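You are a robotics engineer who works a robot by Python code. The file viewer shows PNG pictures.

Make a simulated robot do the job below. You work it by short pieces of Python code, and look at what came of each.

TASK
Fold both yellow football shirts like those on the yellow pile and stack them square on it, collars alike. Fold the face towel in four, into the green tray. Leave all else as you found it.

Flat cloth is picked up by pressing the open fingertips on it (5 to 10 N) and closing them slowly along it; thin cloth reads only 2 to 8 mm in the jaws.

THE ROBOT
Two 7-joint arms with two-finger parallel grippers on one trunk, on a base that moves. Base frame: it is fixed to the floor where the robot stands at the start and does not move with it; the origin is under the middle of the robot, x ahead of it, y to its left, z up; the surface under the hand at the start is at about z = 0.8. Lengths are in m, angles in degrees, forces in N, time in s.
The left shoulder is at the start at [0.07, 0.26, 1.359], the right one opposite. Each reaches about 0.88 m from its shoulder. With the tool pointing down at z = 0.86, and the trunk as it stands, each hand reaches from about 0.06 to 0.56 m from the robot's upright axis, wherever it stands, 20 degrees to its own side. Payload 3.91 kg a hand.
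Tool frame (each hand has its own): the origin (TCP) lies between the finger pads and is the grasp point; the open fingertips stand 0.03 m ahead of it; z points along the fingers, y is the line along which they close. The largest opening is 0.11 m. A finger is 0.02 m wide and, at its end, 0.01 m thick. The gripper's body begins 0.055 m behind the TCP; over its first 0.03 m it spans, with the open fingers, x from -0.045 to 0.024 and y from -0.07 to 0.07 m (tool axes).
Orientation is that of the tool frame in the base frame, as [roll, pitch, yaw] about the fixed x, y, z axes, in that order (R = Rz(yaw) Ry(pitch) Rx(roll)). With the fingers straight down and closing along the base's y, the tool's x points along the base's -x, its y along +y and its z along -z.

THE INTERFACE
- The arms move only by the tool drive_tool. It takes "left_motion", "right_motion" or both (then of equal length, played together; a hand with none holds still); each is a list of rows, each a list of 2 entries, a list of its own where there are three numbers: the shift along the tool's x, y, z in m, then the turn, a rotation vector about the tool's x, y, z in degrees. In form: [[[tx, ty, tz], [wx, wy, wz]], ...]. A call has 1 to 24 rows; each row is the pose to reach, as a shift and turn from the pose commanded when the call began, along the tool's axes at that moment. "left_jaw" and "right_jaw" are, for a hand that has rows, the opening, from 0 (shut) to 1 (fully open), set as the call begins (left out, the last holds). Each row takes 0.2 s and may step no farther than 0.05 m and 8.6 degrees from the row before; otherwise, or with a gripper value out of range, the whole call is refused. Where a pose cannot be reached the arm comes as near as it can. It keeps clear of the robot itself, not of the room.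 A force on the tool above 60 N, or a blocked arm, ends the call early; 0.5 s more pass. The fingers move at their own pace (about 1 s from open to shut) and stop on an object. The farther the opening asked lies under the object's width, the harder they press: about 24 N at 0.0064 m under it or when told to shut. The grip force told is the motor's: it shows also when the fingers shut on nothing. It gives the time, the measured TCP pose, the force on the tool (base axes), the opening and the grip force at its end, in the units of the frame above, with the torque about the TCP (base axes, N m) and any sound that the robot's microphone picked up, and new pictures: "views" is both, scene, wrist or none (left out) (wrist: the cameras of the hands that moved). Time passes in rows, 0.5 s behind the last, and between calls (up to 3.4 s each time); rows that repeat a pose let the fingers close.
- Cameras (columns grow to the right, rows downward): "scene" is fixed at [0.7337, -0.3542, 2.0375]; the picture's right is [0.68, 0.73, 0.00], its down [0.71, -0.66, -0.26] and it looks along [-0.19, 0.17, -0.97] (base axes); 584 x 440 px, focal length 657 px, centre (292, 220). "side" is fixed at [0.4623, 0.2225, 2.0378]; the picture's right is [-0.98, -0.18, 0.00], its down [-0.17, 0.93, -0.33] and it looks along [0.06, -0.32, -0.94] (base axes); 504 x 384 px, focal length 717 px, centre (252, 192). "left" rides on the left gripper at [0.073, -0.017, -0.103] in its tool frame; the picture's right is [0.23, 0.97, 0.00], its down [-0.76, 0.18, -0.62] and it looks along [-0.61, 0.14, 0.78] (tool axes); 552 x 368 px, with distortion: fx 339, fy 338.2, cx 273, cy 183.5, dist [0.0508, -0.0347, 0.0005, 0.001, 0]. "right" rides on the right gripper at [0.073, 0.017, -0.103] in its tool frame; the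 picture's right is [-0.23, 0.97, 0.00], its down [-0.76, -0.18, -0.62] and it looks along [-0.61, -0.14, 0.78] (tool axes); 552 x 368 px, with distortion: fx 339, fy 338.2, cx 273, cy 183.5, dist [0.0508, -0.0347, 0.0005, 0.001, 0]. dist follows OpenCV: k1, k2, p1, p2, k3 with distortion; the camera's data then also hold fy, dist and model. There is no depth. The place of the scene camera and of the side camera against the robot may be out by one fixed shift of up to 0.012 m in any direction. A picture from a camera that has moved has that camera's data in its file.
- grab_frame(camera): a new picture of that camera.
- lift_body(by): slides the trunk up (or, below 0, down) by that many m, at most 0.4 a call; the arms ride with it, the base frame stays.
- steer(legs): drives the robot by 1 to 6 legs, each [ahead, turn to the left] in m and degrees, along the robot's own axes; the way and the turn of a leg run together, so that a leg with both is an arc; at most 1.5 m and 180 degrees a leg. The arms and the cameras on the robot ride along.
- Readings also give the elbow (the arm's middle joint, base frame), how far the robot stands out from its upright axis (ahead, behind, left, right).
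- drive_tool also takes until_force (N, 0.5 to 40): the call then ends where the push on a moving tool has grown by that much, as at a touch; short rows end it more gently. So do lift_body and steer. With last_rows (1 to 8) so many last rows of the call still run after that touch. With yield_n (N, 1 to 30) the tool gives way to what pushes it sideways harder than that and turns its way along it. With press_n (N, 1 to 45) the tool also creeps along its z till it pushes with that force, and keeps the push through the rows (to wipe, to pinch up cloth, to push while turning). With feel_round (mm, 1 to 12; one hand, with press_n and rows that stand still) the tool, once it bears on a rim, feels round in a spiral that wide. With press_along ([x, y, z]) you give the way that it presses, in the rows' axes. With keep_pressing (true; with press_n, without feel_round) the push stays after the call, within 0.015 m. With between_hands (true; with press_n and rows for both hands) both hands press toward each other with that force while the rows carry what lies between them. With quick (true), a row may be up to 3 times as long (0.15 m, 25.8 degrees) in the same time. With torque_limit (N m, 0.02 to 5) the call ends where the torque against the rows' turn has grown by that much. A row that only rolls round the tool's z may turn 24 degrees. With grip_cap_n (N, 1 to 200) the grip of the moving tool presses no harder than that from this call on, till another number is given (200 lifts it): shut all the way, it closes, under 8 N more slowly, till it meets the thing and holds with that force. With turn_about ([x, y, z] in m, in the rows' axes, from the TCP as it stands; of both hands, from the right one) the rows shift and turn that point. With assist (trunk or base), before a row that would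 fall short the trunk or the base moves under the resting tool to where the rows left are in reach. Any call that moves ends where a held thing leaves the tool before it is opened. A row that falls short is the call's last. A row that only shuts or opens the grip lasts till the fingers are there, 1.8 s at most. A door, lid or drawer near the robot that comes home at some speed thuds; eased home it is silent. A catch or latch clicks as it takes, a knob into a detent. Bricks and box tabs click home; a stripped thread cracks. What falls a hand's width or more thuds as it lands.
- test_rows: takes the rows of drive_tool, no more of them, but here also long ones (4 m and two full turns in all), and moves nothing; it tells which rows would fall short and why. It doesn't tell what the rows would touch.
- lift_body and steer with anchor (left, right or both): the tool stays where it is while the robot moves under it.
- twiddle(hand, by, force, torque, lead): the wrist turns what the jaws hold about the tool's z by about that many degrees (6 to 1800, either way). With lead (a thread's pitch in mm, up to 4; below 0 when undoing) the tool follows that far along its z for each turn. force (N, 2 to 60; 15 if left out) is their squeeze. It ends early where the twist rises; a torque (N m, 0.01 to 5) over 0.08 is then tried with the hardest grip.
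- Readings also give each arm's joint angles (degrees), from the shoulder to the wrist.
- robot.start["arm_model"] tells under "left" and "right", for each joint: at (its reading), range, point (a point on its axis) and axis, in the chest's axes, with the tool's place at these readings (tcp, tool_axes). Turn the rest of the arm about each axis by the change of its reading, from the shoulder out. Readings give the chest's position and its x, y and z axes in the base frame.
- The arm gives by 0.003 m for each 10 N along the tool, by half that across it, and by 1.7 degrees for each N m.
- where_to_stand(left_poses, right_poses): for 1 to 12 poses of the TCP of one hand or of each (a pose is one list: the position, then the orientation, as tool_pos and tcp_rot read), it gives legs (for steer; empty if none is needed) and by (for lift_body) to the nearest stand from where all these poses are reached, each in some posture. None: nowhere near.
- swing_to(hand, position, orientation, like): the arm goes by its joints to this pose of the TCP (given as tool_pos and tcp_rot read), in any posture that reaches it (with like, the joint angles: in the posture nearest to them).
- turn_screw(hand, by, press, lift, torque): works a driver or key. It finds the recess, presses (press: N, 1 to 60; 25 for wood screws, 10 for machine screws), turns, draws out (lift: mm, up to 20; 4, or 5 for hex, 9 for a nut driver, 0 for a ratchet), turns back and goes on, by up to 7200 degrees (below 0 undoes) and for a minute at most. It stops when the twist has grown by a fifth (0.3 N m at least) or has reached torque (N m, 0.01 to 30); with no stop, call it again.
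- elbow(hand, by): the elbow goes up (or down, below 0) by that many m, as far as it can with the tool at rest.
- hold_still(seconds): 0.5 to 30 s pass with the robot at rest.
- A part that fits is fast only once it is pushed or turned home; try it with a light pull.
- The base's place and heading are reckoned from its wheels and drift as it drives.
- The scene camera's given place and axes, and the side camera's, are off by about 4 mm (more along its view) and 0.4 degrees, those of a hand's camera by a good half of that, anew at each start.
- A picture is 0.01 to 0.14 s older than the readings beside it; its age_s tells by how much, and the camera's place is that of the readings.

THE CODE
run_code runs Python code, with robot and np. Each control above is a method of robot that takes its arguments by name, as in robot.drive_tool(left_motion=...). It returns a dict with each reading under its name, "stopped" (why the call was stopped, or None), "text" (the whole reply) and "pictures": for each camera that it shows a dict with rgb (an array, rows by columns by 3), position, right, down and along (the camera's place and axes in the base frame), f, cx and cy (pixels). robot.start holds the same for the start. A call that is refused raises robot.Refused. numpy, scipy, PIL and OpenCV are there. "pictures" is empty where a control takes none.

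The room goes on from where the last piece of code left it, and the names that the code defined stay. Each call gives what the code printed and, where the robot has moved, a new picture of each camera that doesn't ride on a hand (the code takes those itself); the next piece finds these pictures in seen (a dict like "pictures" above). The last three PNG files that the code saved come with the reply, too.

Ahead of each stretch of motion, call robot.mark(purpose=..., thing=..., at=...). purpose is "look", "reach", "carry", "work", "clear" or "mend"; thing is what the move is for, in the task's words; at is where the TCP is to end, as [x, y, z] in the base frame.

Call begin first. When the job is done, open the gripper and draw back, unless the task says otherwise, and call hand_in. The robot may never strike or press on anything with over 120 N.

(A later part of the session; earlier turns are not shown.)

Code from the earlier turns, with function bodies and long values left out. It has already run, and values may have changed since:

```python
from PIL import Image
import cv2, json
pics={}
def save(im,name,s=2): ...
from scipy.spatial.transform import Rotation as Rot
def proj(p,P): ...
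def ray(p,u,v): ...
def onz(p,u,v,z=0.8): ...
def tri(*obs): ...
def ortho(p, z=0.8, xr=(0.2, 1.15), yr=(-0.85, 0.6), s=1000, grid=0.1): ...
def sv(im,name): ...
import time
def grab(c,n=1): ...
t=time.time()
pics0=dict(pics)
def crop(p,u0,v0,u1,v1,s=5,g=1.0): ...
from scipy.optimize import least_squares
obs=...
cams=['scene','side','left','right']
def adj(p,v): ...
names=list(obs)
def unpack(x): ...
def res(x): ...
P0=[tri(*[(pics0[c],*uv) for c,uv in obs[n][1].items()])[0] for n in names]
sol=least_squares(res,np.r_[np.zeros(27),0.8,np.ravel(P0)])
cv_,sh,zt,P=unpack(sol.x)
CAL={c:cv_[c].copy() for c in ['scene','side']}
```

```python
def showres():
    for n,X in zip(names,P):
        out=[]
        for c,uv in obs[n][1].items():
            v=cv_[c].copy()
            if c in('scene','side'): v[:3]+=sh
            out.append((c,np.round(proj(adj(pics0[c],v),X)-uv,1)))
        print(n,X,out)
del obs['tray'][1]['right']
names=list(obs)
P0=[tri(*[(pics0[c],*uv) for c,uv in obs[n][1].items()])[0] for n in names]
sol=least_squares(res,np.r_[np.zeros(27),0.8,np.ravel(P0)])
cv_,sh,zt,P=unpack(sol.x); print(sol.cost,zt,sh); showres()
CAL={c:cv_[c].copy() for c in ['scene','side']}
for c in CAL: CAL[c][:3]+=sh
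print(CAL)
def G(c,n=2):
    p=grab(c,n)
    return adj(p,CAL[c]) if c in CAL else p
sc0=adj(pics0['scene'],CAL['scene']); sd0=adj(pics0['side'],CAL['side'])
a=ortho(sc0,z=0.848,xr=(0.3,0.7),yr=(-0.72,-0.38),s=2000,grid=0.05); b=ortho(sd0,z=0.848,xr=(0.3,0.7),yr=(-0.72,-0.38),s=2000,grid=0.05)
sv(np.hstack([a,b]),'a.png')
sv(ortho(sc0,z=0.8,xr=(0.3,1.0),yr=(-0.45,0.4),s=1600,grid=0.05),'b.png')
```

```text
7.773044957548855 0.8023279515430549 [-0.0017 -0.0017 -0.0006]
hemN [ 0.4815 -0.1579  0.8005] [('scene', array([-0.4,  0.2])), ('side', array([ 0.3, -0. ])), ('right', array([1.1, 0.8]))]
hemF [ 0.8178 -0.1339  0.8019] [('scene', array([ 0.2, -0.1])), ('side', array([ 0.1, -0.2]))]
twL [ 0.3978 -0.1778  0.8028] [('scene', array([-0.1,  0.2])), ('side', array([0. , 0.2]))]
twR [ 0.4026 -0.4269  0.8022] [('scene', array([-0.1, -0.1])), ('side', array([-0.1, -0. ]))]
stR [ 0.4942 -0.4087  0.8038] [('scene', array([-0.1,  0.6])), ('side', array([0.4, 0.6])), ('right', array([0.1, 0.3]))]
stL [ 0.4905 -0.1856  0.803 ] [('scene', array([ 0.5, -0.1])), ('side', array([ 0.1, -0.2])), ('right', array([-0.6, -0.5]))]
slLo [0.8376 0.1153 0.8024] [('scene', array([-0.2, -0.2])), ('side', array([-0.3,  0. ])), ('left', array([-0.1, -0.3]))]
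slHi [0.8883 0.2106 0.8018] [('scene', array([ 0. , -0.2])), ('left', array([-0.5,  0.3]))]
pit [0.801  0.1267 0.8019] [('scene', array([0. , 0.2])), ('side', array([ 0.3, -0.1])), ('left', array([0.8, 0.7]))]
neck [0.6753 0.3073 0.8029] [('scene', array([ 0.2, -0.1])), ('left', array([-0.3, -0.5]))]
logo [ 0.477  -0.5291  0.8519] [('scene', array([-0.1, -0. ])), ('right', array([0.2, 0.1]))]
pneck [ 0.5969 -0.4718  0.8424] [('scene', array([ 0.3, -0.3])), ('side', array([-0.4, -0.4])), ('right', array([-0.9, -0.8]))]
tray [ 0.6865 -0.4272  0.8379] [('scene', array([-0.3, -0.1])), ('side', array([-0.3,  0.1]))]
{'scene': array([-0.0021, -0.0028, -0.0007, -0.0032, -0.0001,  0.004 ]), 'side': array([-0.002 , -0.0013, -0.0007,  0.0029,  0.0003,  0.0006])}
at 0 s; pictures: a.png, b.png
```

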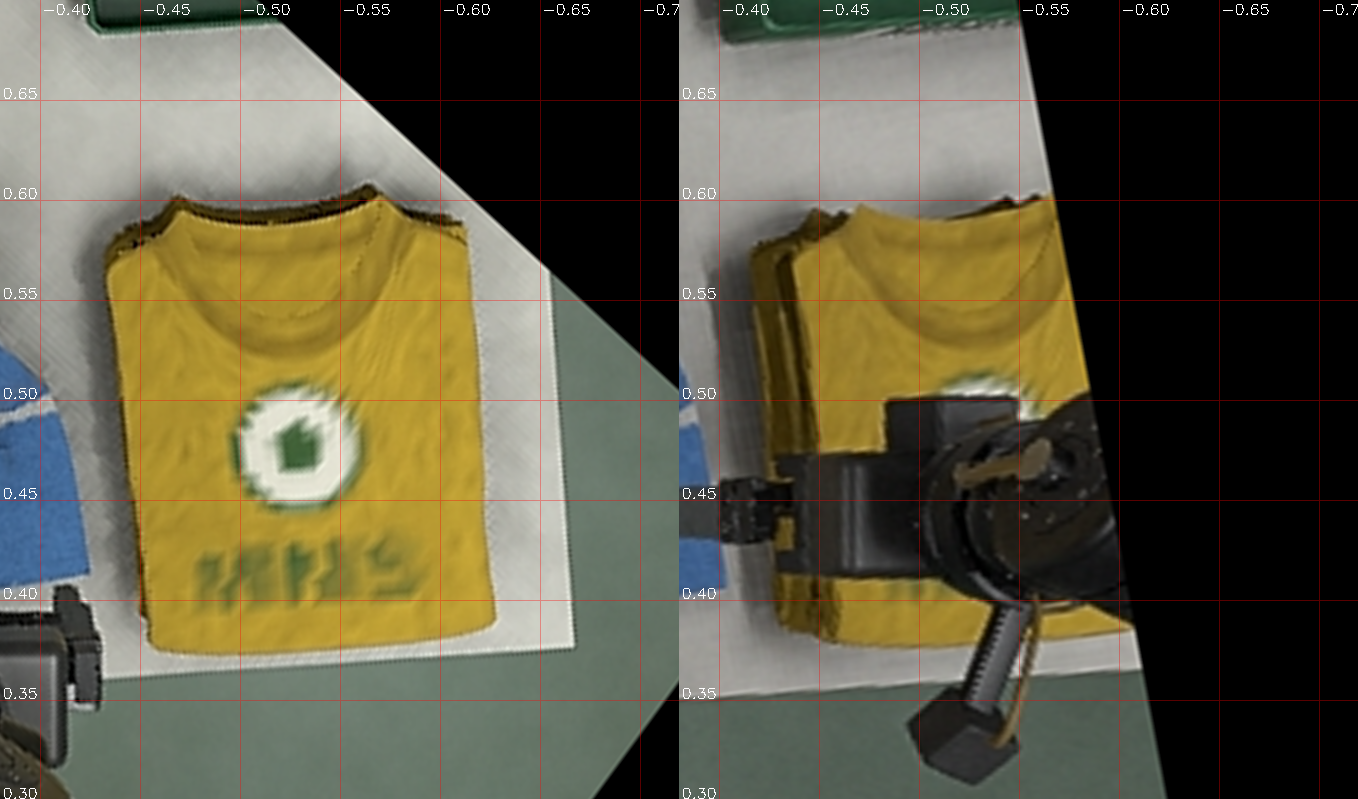

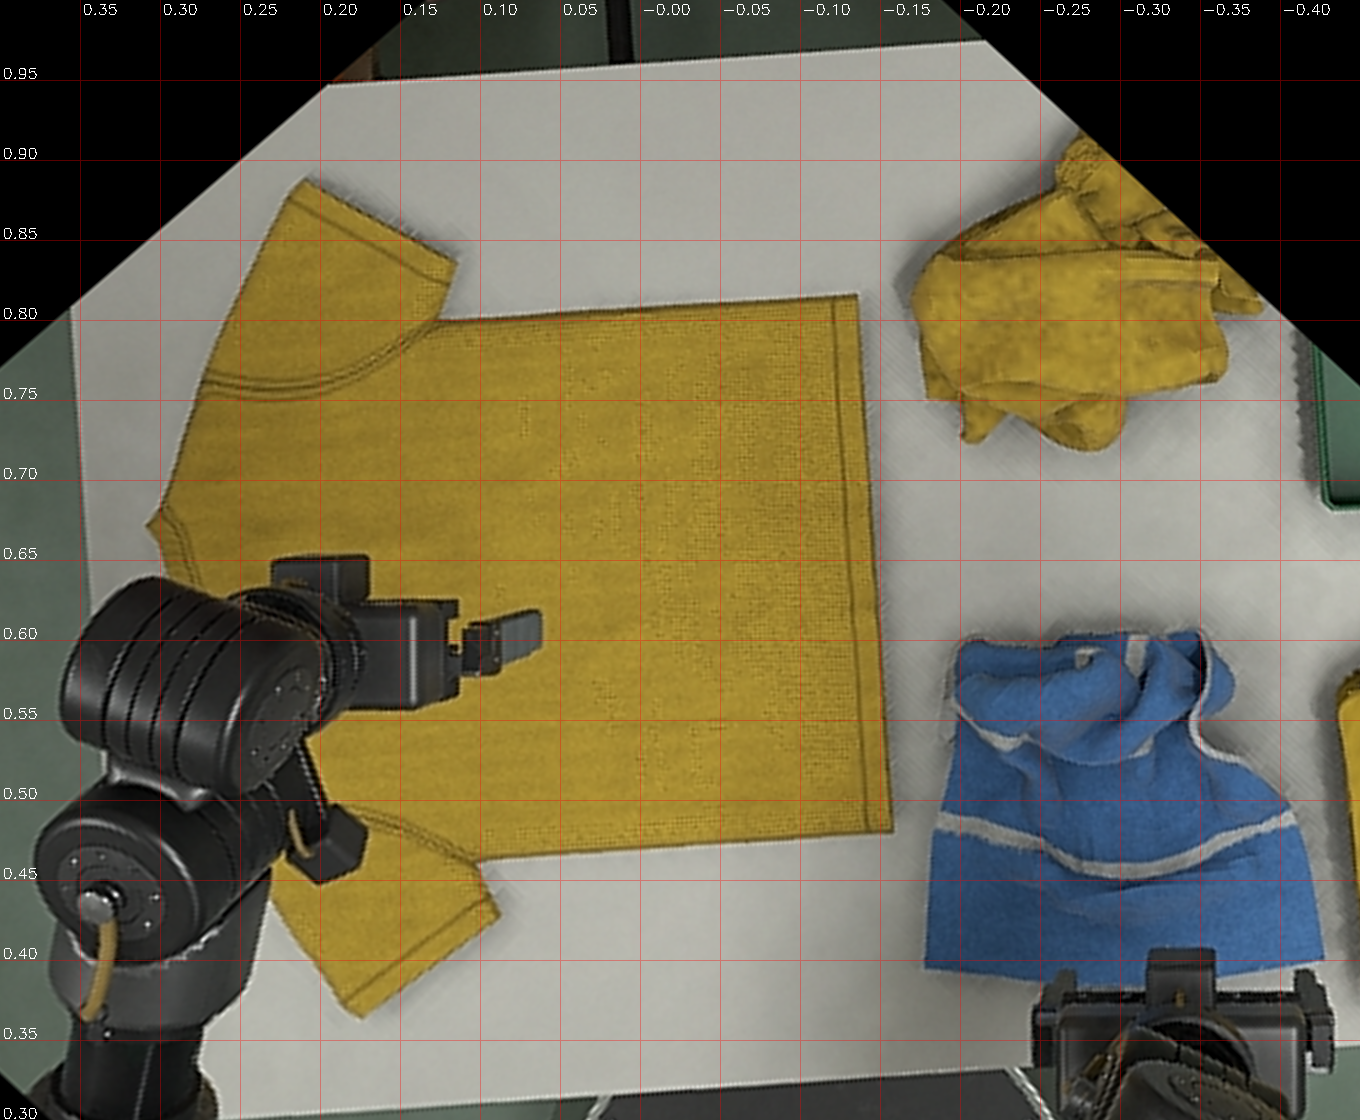

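```python
AM=robot.start['arm_model']
def rotm(a,t):
    K=np.array([[0,-a[2],a[1]],[a[2],0,-a[0]],[-a[1],a[0],0]]); return np.eye(3)+np.sin(t)*K+(1-np.cos(t))*K@K
MOD={}
for h in ['left','right']:
    m=AM[h]; ax=np.array(m['axis']); ax/=np.linalg.norm(ax,axis=1)[:,None]
    MOD[h]=dict(q0=np.radians(m['at']),lim=np.radians(m['range']),pt=np.array(m['point']),ax=ax,tcp=np.array(m['tcp']),R=Rot.from_matrix(np.array(m['tool_axes']).T).as_matrix())
def fk(h,q):
    m=MOD[h]; R=np.eye(3); t=np.zeros(3); pts=[];axs=[]
    for i in range(7):
        pts.append(R@m['pt'][i]+t); axs.append(R@m['ax'][i])
        Ri=rotm(m['ax'][i],q[i]-m['q0'][i]); t=t+R@(m['pt'][i]-Ri@m['pt'][i]); R=R@Ri
    return R@m['tcp']+t,R@m['R'],np.array(pts),np.array(axs)
def ik(h,p,Rt,q,iters=60,qref=None):
    lim=MOD[h]['lim']; q=q.copy()
    for it in range(iters):
        x,R,pts,axs=fk(h,q)
        e=np.r_[p-x,0.25*Rot.from_matrix(Rt@R.T).as_rotvec()]
        if np.linalg.norm(e)<2e-4: break
        J=np.vstack([np.cross(axs,x-pts).T,0.25*axs.T])
        act=np.ones(7)
        for k in range(3):
            Ja=J*act; dq=Ja.T@np.linalg.solve(Ja@Ja.T+1e-4*np.eye(6),e)
            bad=((q<=lim[:,0]+1e-6)&(dq<0))|((q>=lim[:,1]-1e-6)&(dq>0))
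            if not bad.any(): break
            act[bad]=0
        n=np.abs(dq).max()
        if n>0.4: dq*=0.4/n
        q=np.clip(q+dq,lim[:,0],lim[:,1])
    return q,np.linalg.norm(e)
def Rz(d): return Rot.from_euler('z',d,degrees=True).as_matrix()
def Rv(v,d): v=np.array(v,float); return Rot.from_rotvec(v/np.linalg.norm(v)*np.radians(d)).as_matrix()
RD=np.diag([-1.,1,-1])
def ori(yaw=0,tilt=0,tdir=0):
    # yaw: turn of the fingers-down pose about base z; tilt: fingers point toward heading tdir by that many degrees
    a=np.radians(tdir); return Rv([np.sin(a),-np.cos(a),0],tilt)@Rz(yaw)@RD if tilt else Rz(yaw)@RD
def tochest(st,p,R):
    Rb=Rz(st[2]); return Rb.T@(np.array(p)-[st[0],st[1],st[3]]),Rb.T@R
rng=np.random.default_rng(0)
def sols(h,st,p,R,n=14):
    pc,Rc=tochest(st,p,R); lim=MOD[h]['lim']; out=[]
    for i in range(n):
        q,e=ik(h,pc,Rc,rng.uniform(lim[:,0],lim[:,1])*0.8)
        if e<1e-3: out.append(q)
    return out
def margin(h,q):
    lim=MOD[h]['lim']; return np.degrees(np.minimum(q-lim[:,0],lim[:,1]-q).min())
print(ori(0,30,0)[:,2])
for h in ['left','right']:
    x,R,pts,axs=fk(h,np.zeros(7)); print(h,x,'\n',R,'\n',pts,'\n',axs)
for zc in [1.3587,1.25,1.15,1.05]:
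    for r in [0.2,0.3,0.4,0.5,0.6,0.65,0.7,0.74]:
        S=sols('left',(0,0,0,zc),[r,0.15,0.83],ori(0))
        if S:
            q=max(S,key=lambda q:margin('left',q)); print(zc,r,len(S),np.degrees(q).round(0),fk('left',q)[2][3]+[0,0,zc])
        else: print(zc,r,'none')
```

```text
[ 0.5    0.    -0.866]
left [ 0.0699  0.2603 -0.878 ] 
 [[-1.     -0.0001  0.0002]
 [-0.0001  1.     -0.0002]
 [-0.0002 -0.0002 -1.    ]] 
 [[ 0.0697  0.1881  0.    ]
 [ 0.0697  0.2604 -0.    ]
 [ 0.0698  0.2605 -0.1136]
 [ 0.1009  0.2604 -0.3783]
 [ 0.0698  0.2603 -0.6104]
 [ 0.0698  0.2603 -0.688 ]
 [ 0.0698  0.2603 -0.743 ]] 
 [[ 0.     -1.      0.0002]
 [ 1.      0.0001  0.0002]
 [-0.0002  0.0002  1.    ]
 [-0.     -1.      0.0002]
 [ 1.     -0.      0.0001]
 [-0.     -1.      0.0002]
 [-0.0002  0.0002  1.    ]]
right [ 0.07   -0.2602 -0.8778] 
 [[-1.     -0.      0.0003]
 [-0.      1.     -0.0003]
 [-0.0003 -0.0003 -1.    ]] 
 [[ 0.0697 -0.1875  0.0001]
 [ 0.0697 -0.2599  0.0001]
 [ 0.0697 -0.2599 -0.1134]
 [ 0.1009 -0.26   -0.3783]
 [ 0.07   -0.26   -0.6103]
 [ 0.07   -0.26   -0.6878]
 [ 0.07   -0.2601 -0.7428]] 
 [[ 0.     -1.      0.0002]
 [-1.     -0.     -0.0003]
 [ 0.0003 -0.0002 -1.    ]
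 [ 0.     -1.      0.0002]
 [-1.     -0.0001 -0.0002]
 [ 0.0001 -1.      0.0002]
 [ 0.0003 -0.0003 -1.    ]]
1.3587 0.2 3 [  54.   14. -121.  123.  -77.  -51. -157.] [0.3625 0.3265 1.1264]
1.3587 0.3 3 [ -11.    7.  -28.  115.    5. -103.   24.] [0.0265 0.2932 0.983 ]
1.3587 0.4 9 [   1.   -2.  -15.  102.   -7. -103.   22.] [0.1049 0.2397 0.9813]
1.3587 0.5 8 [  66.   16. -104.   75.  -64.  -17.  147.] [0.4059 0.3377 1.2002]
1.3587 0.6 8 [ 40.  -1. -12.  44. -50. -80.  59.] [0.3358 0.2484 1.0882]
1.3587 0.65 8 [ 46.  -7.  -8.  30.  -4. -77.  15.] [0.3621 0.2085 1.1222]
1.3587 0.7 none
1.3587 0.74 none
1.25 0.2 3 [  38.   28. -118.  144.   62. -115.   57.] [0.272  0.4145 0.9682]
1.25 0.3 1 [  96.   -1. -147.  132.  -38.  -28. -155.] [0.4484 0.2378 1.2639]
1.25 0.4 5 [  99.    5. -146.  116.  -36.  -12. -170.] [0.447  0.2791 1.2868]
1.25 0.5 4 [ 75.  20. -97.  90. -78. -14. 159.] [0.4212 0.3628 1.1496]
1.25 0.6 9 [  79.   11. -102.   60.  -72.   -2.  140.] [0.4385 0.3027 1.1705]
1.25 0.65 9 [ 46.  -6.   2.  50. -44. -99.  46.] [0.3634 0.219  1.0131]
1.25 0.7 4 [ 63. -13.   1.  15.  32. -77. -20.] [0.4132 0.1757 1.1123]
1.25 0.74 none
1.15 0.2 none
1.15 0.3 1 [ 116.   -5. -147.  143.  -29.  -21. -149.] [0.4176 0.2105 1.2935]
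1.15 0.4 none
1.15 0.5 2 [ 88.  22. -98. 101. -82.  -4. 169.] [0.4324 0.3708 1.1323]
1.15 0.6 1 [ 88.  14. -98.  70. -81.   1. 146.] [0.444  0.3213 1.1325]
1.15 0.65 2 [  89.    6. -103.   47.  -79.    8.  132.] [0.4489 0.2679 1.1349]
1.15 0.7 9 [  57.   -9.  -12.   47.   21. -105.   -7.] [0.3999 0.198  0.9735]
1.15 0.74 5 [ 74.  -9.  -3.  10.  -0. -85.   9.] [0.4376 0.1998 1.0786]
1.05 0.2 none
1.05 0.3 none
1.05 0.4 none
1.05 0.5 none
1.05 0.6 4 [ 107.   13. -115.   78.  -73.   20.  155.] [0.4326 0.316  1.1466]
1.05 0.65 3 [ 114.  -23.  147.   66.   54.   38. -134.] [0.406  0.1311 1.1694]
1.05 0.7 3 [ 100.   -9. -145.   26.  -69.   54.  131.] [0.4389 0.1813 1.0889]
1.05 0.74 4 [  73.   -9.   -4.   31.    6. -104.    4.] [0.4361 0.1971 0.9737]
at 0 s; pictures: none, as the robot has not moved
```

```python
# column foot and base ring
for z in [0.15,0.2,0.25,0.3]:
    print(z,[onz(sc0,u/2.5,v/2.5,z)[:2].round(3) for u,v in [(428,322),(573,199),(357,255)]],
      'ring',[round(float(np.linalg.norm(onz(sc0,u/2.5,v/2.5,z)[:2])),3) for u,v in [(330,300),(560,113),(730,260),(480,483)]],
      [round(float(np.linalg.norm(onz(sd0,u/2.5,v/2.5,z)[:2])),3) for u,v in [(908,890),(1120,712),(1250,745)]])
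print('table',[onz(sc0,u/2.5,v/2.5,0.8)[:2].round(3) for u,v in [(75,907),(925,80),(1275,280),(1459,418),(1459,688),(1113,1099),(250,1099)]])
ST=dict(robot.start)
def cur(h,r=None):
    r=r or ST
    return np.array(r[h+'_tool_pos'],float),Rot.from_euler('xyz',r[h+'_tcp_rot'],degrees=True).as_matrix()
def rows_from(p0,R0,poses):
    return [[[float(a) for a in R0.T@(np.array(p)-p0)],[float(a) for a in np.degrees(Rot.from_matrix(R0.T@R).as_rotvec())]] for p,R in poses]
def unstand(st,p,R):
    # the pose as it would lie if the robot stayed where it is
    b=ST['robot x, y, heading']; Rb=Rz(b[2]); zc=ST['chest position'][2]
    pc,Rc=tochest(st,p,R); return Rb@pc+[b[0],b[1],zc],Rb@Rc
def test(L=None,Rr=None,st=None,show=True):
    kw={}
    for h,ps in [('left',L),('right',Rr)]:
        if ps is None: continue
        if st is not None: ps=[unstand(st,p,R) for p,R in ps]
        kw[h+'_motion']=rows_from(*cur(h),ps)
    r=robot.test_rows(**kw)
    if show: print(r['text'])
    return r
O1=np.array([0.6497,-0.146]); A1=4.1
def S1(u,w,z): 
    a=np.radians(A1); return np.array([O1[0]-np.sin(a)*u+np.cos(a)*w,O1[1]+np.cos(a)*u+np.sin(a)*w,z])
st=(0.19,0,0,1.32)
L=[(S1(.305,.215,.90),ori(-86)),(S1(.305,.215,.83),ori(-86)),(S1(.305,.09,.93),ori(-86,20,0)),(S1(.305,-.035,.84),ori(-86,40,0)),(S1(.305,-.215,.88),ori(-86)),(S1(.305,-.215,.83),ori(-86)),(S1(.305,-.09,.93),ori(-86)),(S1(.305,.035,.84),ori(-86,20,180))]
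Rr=[(S1(.02,.15,.90),ori(94)),(S1(.02,.15,.83),ori(94)),(S1(.02,.09,.88),ori(94,20,0)),(S1(.02,.03,.84),ori(94,40,0)),(S1(.02,-.15,.88),ori(94)),(S1(.02,-.15,.83),ori(94)),(S1(.02,-.09,.88),ori(94)),(S1(.02,-.03,.84),ori(94,20,180))]
r=test(L,Rr,st); print(r.keys())
```

```text
0.15 [array([-0.1  , -0.101]), array([-0.103,  0.14 ]), array([-0.229, -0.108])] ring [0.267, 0.291, 0.246, 0.215] [0.217, 0.255, 0.272]
0.2 [array([-0.078, -0.108]), array([-0.081,  0.127]), array([-0.203, -0.115])] ring [0.252, 0.263, 0.239, 0.227] [0.223, 0.244, 0.255]
0.25 [array([-0.056, -0.115]), array([-0.059,  0.114]), array([-0.178, -0.122])] ring [0.239, 0.235, 0.234, 0.24] [0.229, 0.233, 0.237]
0.3 [array([-0.034, -0.122]), array([-0.037,  0.1  ]), array([-0.152, -0.128])] ring [0.227, 0.208, 0.231, 0.253] [0.235, 0.223, 0.22]
table [array([ 0.364, -0.679]), array([0.304, 0.258]), array([0.627, 0.34 ]), array([0.806, 0.359]), array([0.949, 0.194]), array([ 0.977, -0.214]), array([ 0.557, -0.668])]
left hand would fall short: row 1, 2, 3, 4, 5, 6, 7, 8 (row 1: the arm would meet the robot's body; short by 0.139 m and 74.0 degrees; another posture of the arm reaches the last pose; with assist the robot looks for a place from which the rows are in reach)
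dict_keys(['stopped', 'text', 'left hand would fall short', 'pictures'])
at 0 s; pictures: scene, side
```

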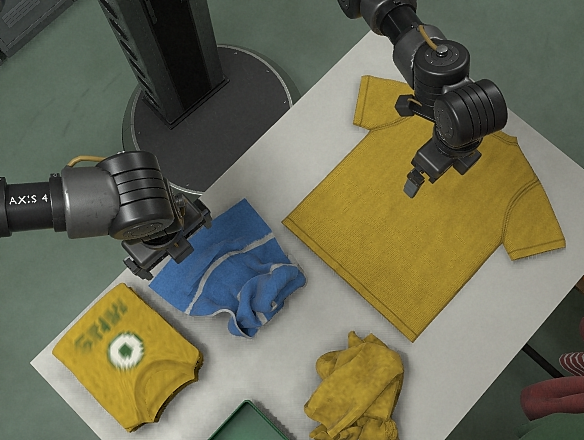

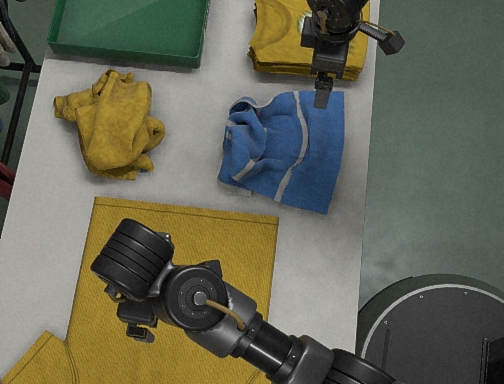

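```python
def seqL(y): return [(S1(.305,.215,.90),ori(y)),(S1(.305,.215,.83),ori(y)),(S1(.305,.09,.93),ori(y,20,0)),(S1(.305,-.035,.84),ori(y,40,0)),(S1(.305,-.215,.88),ori(y)),(S1(.305,-.215,.83),ori(y)),(S1(.305,-.09,.93),ori(y)),(S1(.305,.035,.84),ori(y,20,180))]
def seqR(y): return [(S1(.02,.15,.90),ori(y)),(S1(.02,.15,.83),ori(y)),(S1(.02,.09,.88),ori(y,20,0)),(S1(.02,.03,.84),ori(y,40,0)),(S1(.02,-.15,.88),ori(y)),(S1(.02,-.15,.83),ori(y)),(S1(.02,-.09,.88),ori(y)),(S1(.02,-.03,.84),ori(y,20,180))]
t=time.time()
for st in [(0.21,0,0,1.3587),(0.24,0,0,1.3587),(0.26,0,0,1.40)]:
    for yl in [94,-86]:
        print(st,yl); 
        L=[(S1(.305,.20,.92),ori(0))]+seqL(yl); Rr=[(S1(.02,.14,.92),ori(0))]+seqR(yl)
        test(L,Rr,st)
print(time.time()-t)
```

```text
(0.21, 0, 0, 1.3587) 94
left hand would fall short: row 6, 7, 8, 9 (row 6: the arm would meet the robot's body; short by 0.114 m and 27.0 degrees; another posture of the arm reaches the last pose; with assist the robot looks for a place from which the rows are in reach)
(0.21, 0, 0, 1.3587) -86
left hand would fall short: row 8, 9 (row 8: joint 6 at its end (1 is at the shoulder); short by 0.051 m and 0.0 degrees; another posture of the arm reaches the last pose; with assist the robot looks for a place from which the rows are in reach)
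right hand would fall short: row 2, 3, 9 (row 2: joint 5, 7 at its end (1 is at the shoulder); short by 0.009 m and 40.0 degrees; another posture of the arm reaches the last pose; with assist the robot looks for a place from which the rows are in reach)
(0.24, 0, 0, 1.3587) 94
left hand would fall short: row 5, 6, 8, 9 (row 5: joint 3, 7 at its end (1 is at the shoulder); short by 0.018 m and 3.0 degrees; another posture of the arm reaches the last pose; with assist the robot looks for a place from which the rows are in reach)
(0.24, 0, 0, 1.3587) -86
left hand would fall short: row 2, 4, 8, 9 (row 2: the arm would meet the robot's body; short by 0.02 m and 71.0 degrees; another posture of the arm reaches the last pose; with assist the robot looks for a place from which the rows are in reach)
right hand would fall short: row 2, 3, 4, 5, 6, 7, 8, 9 (row 2: joint 5, 7 at its end (1 is at the shoulder); short by 0.013 m and 54.0 degrees; another posture of the arm reaches the last pose; with assist the robot looks for a place from which the rows are in reach)
(0.26, 0, 0, 1.4) 94
left hand would fall short: row 6, 7, 8, 9 (row 6: the arm would meet the robot's body; short by 0.072 m and 17.0 degrees; another posture of the arm reaches the last pose; with assist the robot looks for a place from which the rows are in reach)
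(0.26, 0, 0, 1.4) -86
right hand would fall short: row 2, 3 (row 2: joint 5, 7 at its end (1 is at the shoulder); short by 0.01 m and 47.0 degrees; another posture of the arm reaches the last pose; with assist the robot looks for a place from which the rows are in reach)
2.412001371383667
at 0 s; pictures: scene, side
```

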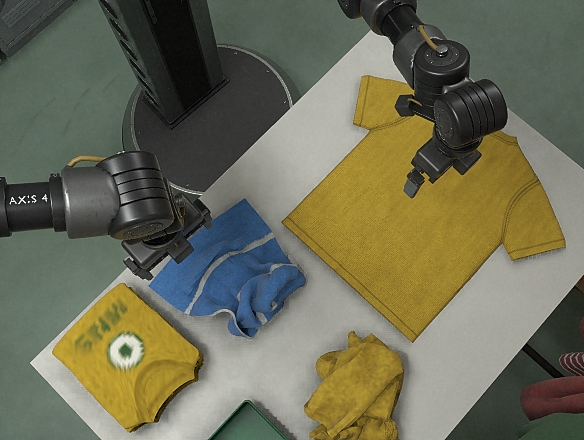

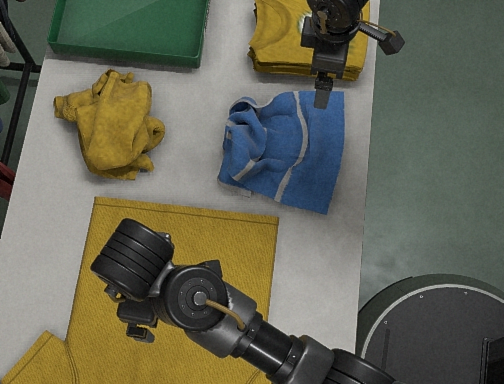

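```python
def ori2(yaw,tw,tu,A=A1):
    # tw: lean about the closing axis (fingers toward +w), tu: fingers toward +u
    a=np.radians(A); w=np.array([np.cos(a),np.sin(a),0]); u=np.array([-np.sin(a),np.cos(a),0])
    return Rv(w,tu)@Rv(-u,tw)@Rz(yaw)@RD if True else None
print(ori2(4,30,0)[:,2],ori2(4,0,30)[:,2])
def tcp_for_tip(tip,R): return np.array(tip)-0.027*R[:,2]
def halfseq(w,yaw,tw,endt):
    out=[]
    for u,z,tu in [(.43,.87,0),(.43,.803,0),(.33,.92,endt*.2),(.225,.97,endt*.5),(.12,.92,endt*.8),(.02,.825,endt),(-.02,.87,endt)]:
        R=ori2(yaw,tw,tu); out.append((tcp_for_tip(S1(u,w,z),R),R))
    return out
def short(r): return r['text'].replace('with assist the robot looks for a place from which the rows are in reach','').replace('(1 is at the shoulder)','').replace('hand would fall short','').replace('another posture of the arm reaches the last pose','AP').replace('\n',' || ')
for st in [(0.26,0,0,1.40),(0.26,0,4,1.36),(0.26,0.05,4,1.40),(0.26,0.05,4,1.36),(0.24,0.05,15,1.36),(0.24,0,15,1.36),(0.2,0.05,15,1.33)]:
    for (yl,twl,twr,et) in [(-176,0,30,20),(4,0,30,20)]:
        L=[(S1(.305,.10,.92),ori(0)),(S1(.305,.08,.90),ori(-86)),(S1(.40,.1,.92),ori(-86 if yl>-90 else -130))]+halfseq(.07,yl,twl,et)
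        Rr=[(S1(.02,.0,.92),ori(0)),(S1(.02,-.03,.90),ori(94)),(S1(.2,-.07,.92),ori(50,20,0))]+halfseq(-.07,4,twr,et)
        print(st,yl,short(test(L,Rr,st,False)))
```

```text
[ 0.4987  0.0357 -0.866 ] [-0.0357  0.4987 -0.866 ]
(0.26, 0, 0, 1.4) -176 left : row 1, 2, 3, 4, 6, 7, 8, 9, 10 (row 1: joint 6 at its end ; short by 0.232 m and 0.0 degrees; no clear posture reaches the last pose from here; ) || right : row 3, 4, 5, 6, 7, 8, 9 (row 3: the arm would meet the other arm; short by 0.005 m and 1.0 degrees; AP; )
(0.26, 0, 0, 1.4) 4 left : row 1, 2, 3, 4, 5, 6, 7, 8, 9, 10 (row 1: joint 6 at its end ; short by 0.232 m and 0.0 degrees; no clear posture reaches the last pose from here; ) || right : row 3, 4, 5, 6, 7, 8, 9 (row 3: the arm would meet the other arm; short by 0.005 m and 1.0 degrees; AP; )
(0.26, 0, 4, 1.36) -176 left : row 1, 2, 3, 4, 6, 7, 8, 9, 10 (row 1: the arm would meet the robot's body; short by 0.208 m and 4.0 degrees; no clear posture reaches the last pose from here; ) || right : row 1, 2, 3, 4, 5, 6, 7, 8, 9, 10 (row 1: joint 5, 7 at its end ; short by 0.115 m and 3.0 degrees; AP; )
(0.26, 0, 4, 1.36) 4 left : row 1, 2, 3, 4, 5, 6, 7, 8, 9, 10 (row 1: the arm would meet the robot's body; short by 0.208 m and 4.0 degrees; no clear posture reaches the last pose from here; ) || right : row 1, 2, 3, 4, 5, 6, 7, 8, 9, 10 (row 1: joint 5, 7 at its end ; short by 0.115 m and 3.0 degrees; AP; )
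(0.26, 0.05, 4, 1.4) -176 left : row 2, 3, 4, 6, 7, 8, 9, 10 (row 2: the arm would meet the robot's body; short by 0.025 m and 76.0 degrees; no clear posture reaches the last pose from here; ) || right : row 3, 4, 5, 6, 7, 8, 9 (row 3: joint 5, 7 at its end ; short by 0.017 m and 4.0 degrees; AP; )
(0.26, 0.05, 4, 1.4) 4 left : row 2, 3, 4, 6, 7, 8, 9, 10 (row 2: the arm would meet the robot's body; short by 0.025 m and 76.0 degrees; no clear posture reaches the last pose from here; ) || right : row 3, 4, 5, 6, 7, 8, 9 (row 3: joint 5, 7 at its end ; short by 0.017 m and 4.0 degrees; AP; )
(0.26, 0.05, 4, 1.36) -176 left : row 1, 2, 3, 4, 6, 7, 8, 9, 10 (row 1: joint 6 at its end ; short by 0.178 m and 4.0 degrees; no clear posture reaches the last pose from here; ) || right : row 1, 3, 4, 5, 6, 7, 8, 9, 10 (row 1: joint 5, 7 at its end ; short by 0.062 m and 2.0 degrees; AP; )
(0.26, 0.05, 4, 1.36) 4 left : row 1, 2, 3, 4, 5, 6, 7, 8, 9, 10 (row 1: joint 6 at its end ; short by 0.178 m and 4.0 degrees; no clear posture reaches the last pose from here; ) || right : row 1, 3, 4, 5, 6, 7, 8, 9, 10 (row 1: joint 5, 7 at its end ; short by 0.062 m and 2.0 degrees; AP; )
(0.24, 0.05, 15, 1.36) -176 left : row 1, 2, 3, 4, 6, 7, 8, 9, 10 (row 1: the arm would meet the robot's body; short by 0.143 m and 12.0 degrees; no clear posture reaches the last pose from here; ) || right : row 1, 3, 4, 5, 6, 7, 8, 9, 10 (row 1: joint 5, 7 at its end ; short by 0.066 m and 6.0 degrees; AP; )
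(0.24, 0.05, 15, 1.36) 4 left : row 1, 2, 3, 4, 5, 6, 7, 8, 9, 10 (row 1: the arm would meet the robot's body; short by 0.143 m and 12.0 degrees; no clear posture reaches the last pose from here; ) || right : row 1, 3, 4, 5, 6, 7, 8, 9 (row 1: joint 5, 7 at its end ; short by 0.066 m and 6.0 degrees; AP; )
(0.24, 0, 15, 1.36) -176 left : row 1, 2, 3, 4, 6, 7, 8, 9, 10 (row 1: the arm would meet the robot's body; short by 0.113 m and 11.0 degrees; no clear posture reaches the last pose from here; ) || right : row 1, 2, 3, 4, 5, 6, 7, 8, 9, 10 (row 1: joint 5, 7 at its end ; short by 0.097 m and 8.0 degrees; AP; )
(0.24, 0, 15, 1.36) 4 left : row 1, 2, 3, 4, 5, 6, 7, 8, 9, 10 (row 1: the arm would meet the robot's body; short by 0.113 m and 11.0 degrees; no clear posture reaches the last pose from here; ) || right : row 1, 2, 3, 4, 5, 6, 7, 8, 9, 10 (row 1: joint 5, 7 at its end ; short by 0.097 m and 8.0 degrees; AP; )
(0.2, 0.05, 15, 1.33) -176 left : row 1, 2, 3, 4, 6, 7, 8, 9, 10 (row 1: the arm would meet the robot's body; short by 0.104 m and 10.0 degrees; no clear posture reaches the last pose from here; ) || right : row 1, 3, 4, 5, 6, 7, 8, 9, 10 (row 1: joint 5, 7 at its end ; short by 0.032 m and 4.0 degrees; AP; )
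(0.2, 0.05, 15, 1.33) 4 left : row 1, 2, 3, 4, 5, 6, 7, 8, 9, 10 (row 1: the arm would meet the robot's body; short by 0.104 m and 10.0 degrees; no clear posture reaches the last pose from here; ) || right : row 1, 3, 4, 5, 6, 7, 8, 9, 10 (row 1: joint 5, 7 at its end ; short by 0.032 m and 4.0 degrees; AP; )
at 0 s; pictures: scene, side
```

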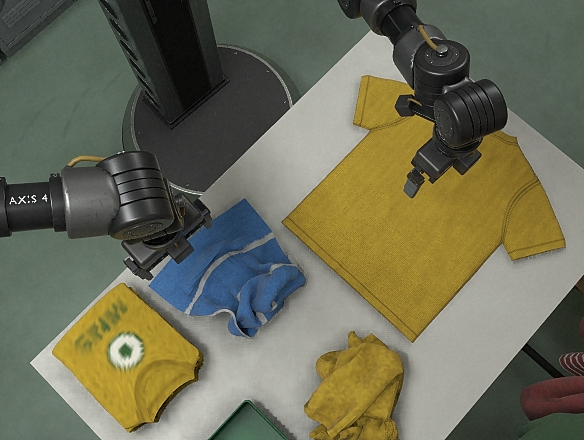

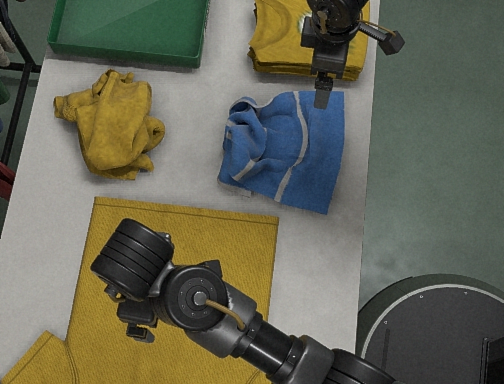

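```python
LIM=MOD['left']['lim']
SH=np.array([0.0698,0.2603,0.]); EU=np.array([0.0311,0,-0.3783]); FW=np.array([-0.0311,0,-0.2321])
_q4=np.radians(np.linspace(14,146,400))
def _v(q4):
    c,s=np.cos(q4),np.sin(q4); a=-EU   # R(-y,q4)^T = Ry(q4)
    return np.stack([c*a[0]+s*a[2]-FW[0],0*c,-s*a[0]+c*a[2]-FW[2]],-1)
_V=_v(_q4); _D=np.linalg.norm(_V,axis=1)
MIR=np.diag([1.,-1,1])
Q7=np.radians(np.arange(-171,172,4.5)); Q6=np.radians(np.linspace(-115,115,47))
def bR(ax,t):
    c,s=np.cos(t),np.sin(t); o=np.ones_like(t); z=0*t
    M={'x':[o,z,z,z,c,-s,z,s,c],'y':[c,z,s,z,o,z,-s,z,c],'z':[c,-s,z,s,c,z,z,z,o]}[ax]
    return np.stack(M,-1).reshape(t.shape+(3,3))
def allik(h,p,R):
    # chest frame; returns joints in the left arm's convention (right arm mirrored), and link points
    if h=='right': p=MIR@p; R=MIR@R@MIR
    R7=R@RD.T; W6=p-0.19*R[:,2]
    def ev(q7,q6):
        R5=R7@bR('z',-q7)@bR('y',q6)
        W5=W6+0.0776*R5[...,2]; v=SH-W5; d=np.linalg.norm(v,axis=-1)
        vx=np.interp(d,_D[::-1],_V[::-1,0],left=np.nan,right=np.nan)
        return (v*R5[...,0]).sum(-1)-vx,R5,W5,v,d
    g7,g6=np.meshgrid(Q7,Q6,indexing='ij'); f=ev(g7,g6)[0]
    i,j=np.where(f[:,:-1]*f[:,1:]<0); t=f[i,j]/(f[i,j]-f[i,j+1]); q7=Q7[i]; q6=Q6[j]+t*(Q6[1]-Q6[0])
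    i,j=np.where(f[:-1]*f[1:]<0); t=f[i,j]/(f[i,j]-f[i+1,j]); q7=np.r_[q7,Q7[i]+t*(Q7[1]-Q7[0])]; q6=np.r_[q6,Q6[j]]
    if len(q7)==0: return np.zeros((0,7)),np.zeros((0,3,3))
    _,R5,W5,v,d=ev(q7,q6); q4=np.interp(d,_D[::-1],_q4[::-1])
    vl=np.einsum('nij,ni->nj',R5,v); q5=np.arctan2(vl[:,1],vl[:,2])
    R4=R5@bR('x',-q5); R3=R4@bR('y',q4)
    # R3=Ry(-q1)Rx(q2)Rz(q3)
    out=[];pts=[]
    E=SH+R3@EU
    for alt in [0,1]:
        q2=np.arcsin(np.clip(-R3[:,1,2],-1,1)); q1=-np.arctan2(R3[:,0,2],R3[:,2,2]); q3=np.arctan2(R3[:,1,0],R3[:,1,1])
        if alt: q2=np.pi-q2; q1=(q1+2*np.pi)%(2*np.pi)-np.pi; q3=(q3+2*np.pi)%(2*np.pi)-np.pi
        q=np.stack([q1,q2,q3,q4,q5,q6,q7],1); ok=((q>LIM[:,0]+.02)&(q<LIM[:,1]-.02)).all(1)
        out.append(q[ok]); pts.append(np.stack([E,W5,np.broadcast_to(W6,W5.shape)],1)[ok])
    q=np.vstack(out); pts=np.vstack(pts)
    if h=='right': pts=pts*[1,-1,1]
    return q,pts
def toright(q): return q*np.array([1,1,-1,1,1,-1,-1])
for h in ['left','right']:
    pc,Rc=tochest((0,0,0,1.3587),*cur(h)); q,pts=allik(h,pc,Rc)
    qq=q if h=='left' else toright(q)
    k=np.abs(qq-MOD[h]['q0']).sum(1).argmin(); print(h,len(q),np.degrees(qq[k]).round(1),fk(h,qq[k])[0]-pc)
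print(MOD['right']['ax'],fk('right',np.zeros(7))[3])
```

```text
left 14 [ 87.3  -5.8 -99.   39.7 -82.3   5.  136.1] [-0.0001  0.0001  0.0001]
right 2 [ 110.4   45.1  133.6  118.   -58.1   -0.  -157.3] [-0.4754 -0.383   0.1738]
[[ 0.     -1.      0.0002]
 [ 0.1232 -0.0002 -0.9924]
 [ 0.628  -0.7743  0.0781]
 [ 0.1608  0.2273  0.9605]
 [ 0.9058 -0.4204 -0.0521]
 [ 0.4209  0.9071 -0.0013]
 [-0.0015 -0.0007 -1.    ]] [[ 0.     -1.      0.0002]
 [-1.     -0.     -0.0003]
 [ 0.0003 -0.0002 -1.    ]
 [ 0.     -1.      0.0002]
 [-1.     -0.0001 -0.0002]
 [ 0.0001 -1.      0.0002]
 [ 0.0003 -0.0003 -1.    ]]
at 0 s; pictures: none, as the robot has not moved
```

```python
for h in ['left','right']:
    pc,Rc=tochest((0,0,0,1.3587),*cur(h)); q,pts=allik(h,pc,Rc)
    print(h,np.degrees(MOD[h]['q0']))
    for a,b in zip(q,pts): print(np.degrees(a).round(0),np.linalg.norm(fk(h,a)[0]-pc).round(4),b[0])
```

```text
left [  46.48  -14.99  -13.59   66.33   -0.44 -114.62   20.56]
[  89.   -6. -105.   43.  -79.   10.  140.] 0.0003 [ 0.4431  0.1928 -0.0138]
[  91.   -6. -112.   46.  -74.   16.  144.] 0.0003 [ 0.4435  0.1936 -0.0022]
[  94.   -6. -119.   49.  -69.   21.  148.] 0.0003 [0.4433 0.1934 0.0091]
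[  96.   -6. -125.   52.  -64.   25.  153.] 0.0003 [0.4427 0.1921 0.0202]
[  98.   -7. -130.   55.  -59.   29.  158.] 0.0003 [0.4415 0.1898 0.0306]
[ 100.   -8. -135.   57.  -53.   32.  162.] 0.0002 [0.4399 0.1865 0.0404]
[ 101.   -9. -140.   59.  -47.   34.  166.] 0.0003 [0.438  0.1825 0.0495]
[ 87.  -6. -99.  40. -82.   5. 136.] 0.0002 [ 0.4424  0.1912 -0.0223]
[  89.   -6. -105.   42.  -79.   10.  139.] 0.0003 [ 0.443   0.1927 -0.0144]
[  91.   -6. -111.   45.  -76.   15.  143.] 0.0002 [ 0.4434  0.1935 -0.0051]
[  93.   -6. -117.   49.  -71.   20.  147.] 0.0002 [0.4434 0.1935 0.0058]
[  96.   -6. -124.   52.  -65.   25.  152.] 0.0002 [0.4428 0.1923 0.0188]
[  98.   -7. -132.   56.  -57.   30.  159.] 0.0001 [0.441  0.1886 0.0343]
[ 102.   -9. -142.   60.  -45.   35.  169.] 0.0002 [0.437  0.1803 0.0532]
right [  97.06   50.74 -111.03  117.09  -74.18   -2.93  155.15]
[ 111.   45. -135.  118.  -57.    0.  158.] 0.0006 [ 0.3435 -0.5099  0.0829]
[ 110.   45. -134.  118.  -58.    0.  157.] 0.0006 [ 0.3425 -0.5123  0.0787]
at 0 s; pictures: none, as the robot has not moved
```

```python
PSI=np.radians(np.arange(0,360,5.))
def nrm(v): return v/np.linalg.norm(v,axis=-1,keepdims=True)
def ik_psi(h,p,R):
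    if h=='right': p=MIR@p; R=MIR@R@MIR
    R7=R@RD.T; zt=R[:,2]; W6=p-0.19*zt
    n0=nrm(W6-SH); ref=nrm(np.cross(n0,[0.3,1,0.2])); ref2=np.cross(n0,ref)
    e0=np.cos(PSI)[:,None]*ref+np.sin(PSI)[:,None]*ref2
    W5=np.tile(W6-0.07*n0,(len(PSI),1))
    for it in range(25):
        v=SH-W5; d=np.linalg.norm(v,axis=1); q4=np.interp(d,_D[::-1],_q4[::-1]); vl=_v(q4)
        n=v/d[:,None]; y=nrm(e0-(e0*n).sum(1)[:,None]*n); x=np.cross(y,n)
        nl=nrm(vl); xl=np.cross([0,1,0],nl)
        R4=np.stack([x,y,n],-1)@np.stack([xl,np.tile([0,1.,0],(len(d),1)),nl],1)
        a5=R4[...,0]; y5=nrm(np.cross(a5,zt)); z5=np.cross(a5,y5)
        sg=np.sign((z5*R4[...,2]).sum(1))[:,None]; y5*=sg; z5*=sg
        Wn=W6+0.0776*z5; err=np.linalg.norm(Wn-W5,axis=1); W5=W5+0.7*(Wn-W5)
    R5=np.stack([a5,y5,z5],-1); M=np.swapaxes(R4,1,2)@R5; q5=np.arctan2(M[:,2,1],M[:,1,1])
    M=np.swapaxes(R5,1,2)@R7; q6=-np.arctan2(M[:,0,2],M[:,2,2]); q7=np.arctan2(M[:,1,0],M[:,1,1])
    R3=R4@bR('y',q4); E=SH+R3@EU; out=[];pts=[]
    for alt in [0,1]:
        q2=np.arcsin(np.clip(-R3[:,1,2],-1,1)); q1=-np.arctan2(R3[:,0,2],R3[:,2,2]); q3=np.arctan2(R3[:,1,0],R3[:,1,1])
        if alt: q2=np.pi-q2; q1=(q1+2*np.pi)%(2*np.pi)-np.pi; q3=(q3+2*np.pi)%(2*np.pi)-np.pi
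        q=np.stack([q1,q2,q3,q4,q5,q6,q7],1); ok=((q>LIM[:,0]+.02)&(q<LIM[:,1]-.02)).all(1)&(err<0.002)&(d<_D.max())&(d>_D.min())
        out.append(q[ok]); pts.append(np.stack([E,W5,np.broadcast_to(W6,W5.shape)],1)[ok])
    q=np.vstack(out); pts=np.vstack(pts)
    if h=='right': pts=pts*[1,-1,1]
    return q,pts
def spheres(h,pts,p,R):
    sy=1 if h=='left' else -1; S=SH*[1,sy,1]; E,W5,W6=pts[:,0],pts[:,1],pts[:,2]
    L=[S+(E-S)*t for t in (.3,.55,.8,1)]+[E+(W5-E)*t for t in (.33,.66,1)]+[W6]
    rad=[.055,.055,.055,.062,.045,.045,.056,.056]
    tl=np.array([[0,0,-.13],[-.01,.04,-.075],[-.01,-.04,-.075],[.073,-.017*sy,-.108],[0,0,-.02],[0,0,.015]]); rad+=[.045,.036,.036,.026,.022,.014]
    T=p+tl@R.T
    return np.concatenate([np.stack(L,1),np.broadcast_to(T,(len(E),)+T.shape)],1),np.array(rad)
def cands(h,st,p,R,ztab=0.8):
    pc,Rc=tochest(st,p,R); a=allik(h,pc,Rc); b=ik_psi(h,pc,Rc)
    q=np.vstack([a[0],b[0]]); pts=np.vstack([a[1],b[1]])
    if len(q)==0: return q,np.zeros((0,14,3)),None
    C,rad=spheres(h,pts,pc,Rc)
    ok=(C[:,:8,2]+st[3]-rad[:8]>ztab+0.05).all(1)
    ok&=np.linalg.norm(C[:,11]-C[:,6],axis=1)>rad[11]+rad[6]
    # chest and column
    c=C[:,1:]; dx=np.maximum(c[...,0]+0.05,0); dy=np.maximum(np.abs(c[...,1])-.12,0); ok&=(np.hypot(dx,dy)>rad[1:]+.01).all(1)
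    dx=np.maximum(c[...,0]-0.13,0); dy=np.maximum(np.abs(c[...,1])-.17,0); dz=np.maximum(np.abs(c[...,2])-.12,0); ok&=(np.sqrt(dx*dx+dy*dy+dz*dz)>rad[1:]).all(1)
    q=q[ok];C=C[ok]
    _,k=np.unique(np.round(q/0.12).astype(int),axis=0,return_index=True)
    return q[k],C[k],rad
def interp(a,b,n):
    (p0,R0),(p1,R1)=a,b; rv=Rot.from_matrix(R0.T@R1).as_rotvec()
    return [(np.array(p0)+(np.array(p1)-p0)*t,R0@Rot.from_rotvec(rv*t).as_matrix()) for t in np.arange(1,n+1)/n]
def dens(ps,dp=0.05,da=12):
    out=[ps[0]]
    for a,b in zip(ps[:-1],ps[1:]):
        n=int(np.ceil(max(np.linalg.norm(np.array(a[0])-b[0])/dp,np.degrees(Rot.from_matrix(a[1].T@b[1]).magnitude())/da,1e-6))); out+=interp(a,b,n)
    return out
def dens2(L,Rr,dp=0.05,da=12):
    oL=[L[0]];oR=[Rr[0]]
    for i in range(len(L)-1):
        n=max(len(dens(L[i:i+2],dp,da)),len(dens(Rr[i:i+2],dp,da)))-1
        oL+=interp(L[i],L[i+1],n); oR+=interp(Rr[i],Rr[i+1],n)
    return oL,oR
def chain(h,st,ps,jump=0.6):
    Cs=[cands(h,st,p,R) for p,R in ps]
    for i,c in enumerate(Cs):
        if len(c[0])==0: return None,('noik',i)
    al=[np.ones(len(Cs[0][0]),bool)]; A=[]
    for i in range(1,len(Cs)):
        a=np.abs(Cs[i-1][0][:,None]-Cs[i][0][None]).max(-1)<jump; A.append(a); al.append(a[al[-1]].any(0))
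        if not al[-1].any(): return None,('break',i)
    for i in range(len(Cs)-2,-1,-1): al[i]&=A[i][:,al[i+1]].any(1)
    return [(c[0][a],c[1][a],c[2]) for c,a in zip(Cs,al)],None
def mg(q): return np.degrees(np.minimum(q-LIM[:,0],LIM[:,1]-q).min(-1))
def plan2(st,L,Rr,full=False):
    L,Rr=dens2(L,Rr); a,e=chain('left',st,L)
    if e: return ('L',e,len(L))
    b,e=chain('right',st,Rr)
    if e: return ('R',e,len(L))
    cl=[]
    for x,y in zip(a,b):
        d=(np.linalg.norm(x[1][:,None,:,None]-y[1][None,:,None,:],axis=-1)-x[2][:,None]-y[2][None]).min((2,3)); cl.append(d.max())
    r=('ok',round(min(cl),3),int(np.argmin(cl)),round(min(mg(x[0]).max() for x in a)),round(min(mg(x[0]).max() for x in b)))
    return (r,a,b) if full else r
pc,Rc=tochest((0,0,0,1.3587),*cur('right')); print(np.degrees(ik_psi('right',pc,Rc)[0]).round(0))
t=time.time()
def hemseq(w,yaw,tw,t0,t1):
    out=[]
    for u,z,f in [(.02,.803,0),(.12,.90,.25),(.225,.94,.5),(.33,.90,.75),(.42,.825,1)]:
        R=ori2(yaw,tw,t0+(t1-t0)*f); out.append((tcp_for_tip(S1(u,w,z),R),R))
    return out
for st in [(0.26,0,0,1.40),(0.26,0,0,1.35),(0.2,0,0,1.35),(0.26,0.07,0,1.35),(0.2,0.07,0,1.30),(0.24,0.0,20,1.35),(0.24,0.07,-20,1.35)]:
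    for yl,yr in [(-176,4),(-176,184),(4,4),(4,184)]:
        print(st,yl,yr,plan2(st,hemseq(.065,yl,0,0,0),hemseq(-.065,yr,25,0,0)))
print(time.time()-t)
```

```text
[[ 103.   49. -120.  117.  -68.   -2.  156.]
 [ 107.   47. -127.  118.  -63.   -1.  156.]
 [ 110.   45. -133.  118.  -58.   -0.  157.]
 [ 113.   43. -139.  118.  -53.    1.  158.]
 [ 116.   40. -145.  118.  -49.    1.  159.]
 [  93.   52. -105.  117.  -78.   -4.  155.]
 [  98.   51. -113.  117.  -73.   -3.  155.]
 [ -64.  140.   35.  118.  -49.    1.  159.]
 [ -62.  142.   30.  119.  -44.    2.  160.]
 [ -60.  145.   25.  119.  -39.    3.  161.]]
(0.26, 0, 0, 1.4) -176 4 ('L', ('break', 5), 13)
(0.26, 0, 0, 1.4) -176 184 ('L', ('break', 5), 13)
(0.26, 0, 0, 1.4) 4 4 ('L', ('break', 5), 13)
(0.26, 0, 0, 1.4) 4 184 ('L', ('break', 5), 13)
(0.26, 0, 0, 1.35) -176 4 ('R', ('noik', 5), 13)
(0.26, 0, 0, 1.35) -176 184 ('R', ('noik', 5), 13)
(0.26, 0, 0, 1.35) 4 4 ('L', ('noik', 8), 13)
(0.26, 0, 0, 1.35) 4 184 ('L', ('noik', 8), 13)
(0.2, 0, 0, 1.35) -176 4 ('L', ('noik', 0), 13)
(0.2, 0, 0, 1.35) -176 184 ('L', ('noik', 0), 13)
(0.2, 0, 0, 1.35) 4 4 ('L', ('noik', 0), 13)
(0.2, 0, 0, 1.35) 4 184 ('L', ('noik', 0), 13)
(0.26, 0.07, 0, 1.35) -176 4 ('L', ('noik', 0), 13)
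(0.26, 0.07, 0, 1.35) -176 184 ('L', ('noik', 0), 13)
(0.26, 0.07, 0, 1.35) 4 4 ('L', ('noik', 0), 13)
(0.26, 0.07, 0, 1.35) 4 184 ('L', ('noik', 0), 13)
(0.2, 0.07, 0, 1.3) -176 4 ('L', ('noik', 0), 13)
(0.2, 0.07, 0, 1.3) -176 184 ('L', ('noik', 0), 13)
(0.2, 0.07, 0, 1.3) 4 4 ('L', ('noik', 0), 13)
(0.2, 0.07, 0, 1.3) 4 184 ('L', ('noik', 0), 13)
(0.24, 0.0, 20, 1.35) -176 4 ('L', ('noik', 0), 13)
(0.24, 0.0, 20, 1.35) -176 184 ('L', ('noik', 0), 13)
(0.24, 0.0, 20, 1.35) 4 4 ('L', ('noik', 0), 13)
(0.24, 0.0, 20, 1.35) 4 184 ('L', ('noik', 0), 13)
(0.24, 0.07, -20, 1.35) -176 4 ('R', ('noik', 11), 13)
(0.24, 0.07, -20, 1.35) -176 184 ('R', ('noik', 11), 13)
(0.24, 0.07, -20, 1.35) 4 4 ('L', ('break', 10), 13)
(0.24, 0.07, -20, 1.35) 4 184 ('L', ('break', 10), 13)
2.210066318511963
at 0 s; pictures: none, as the robot has not moved
```

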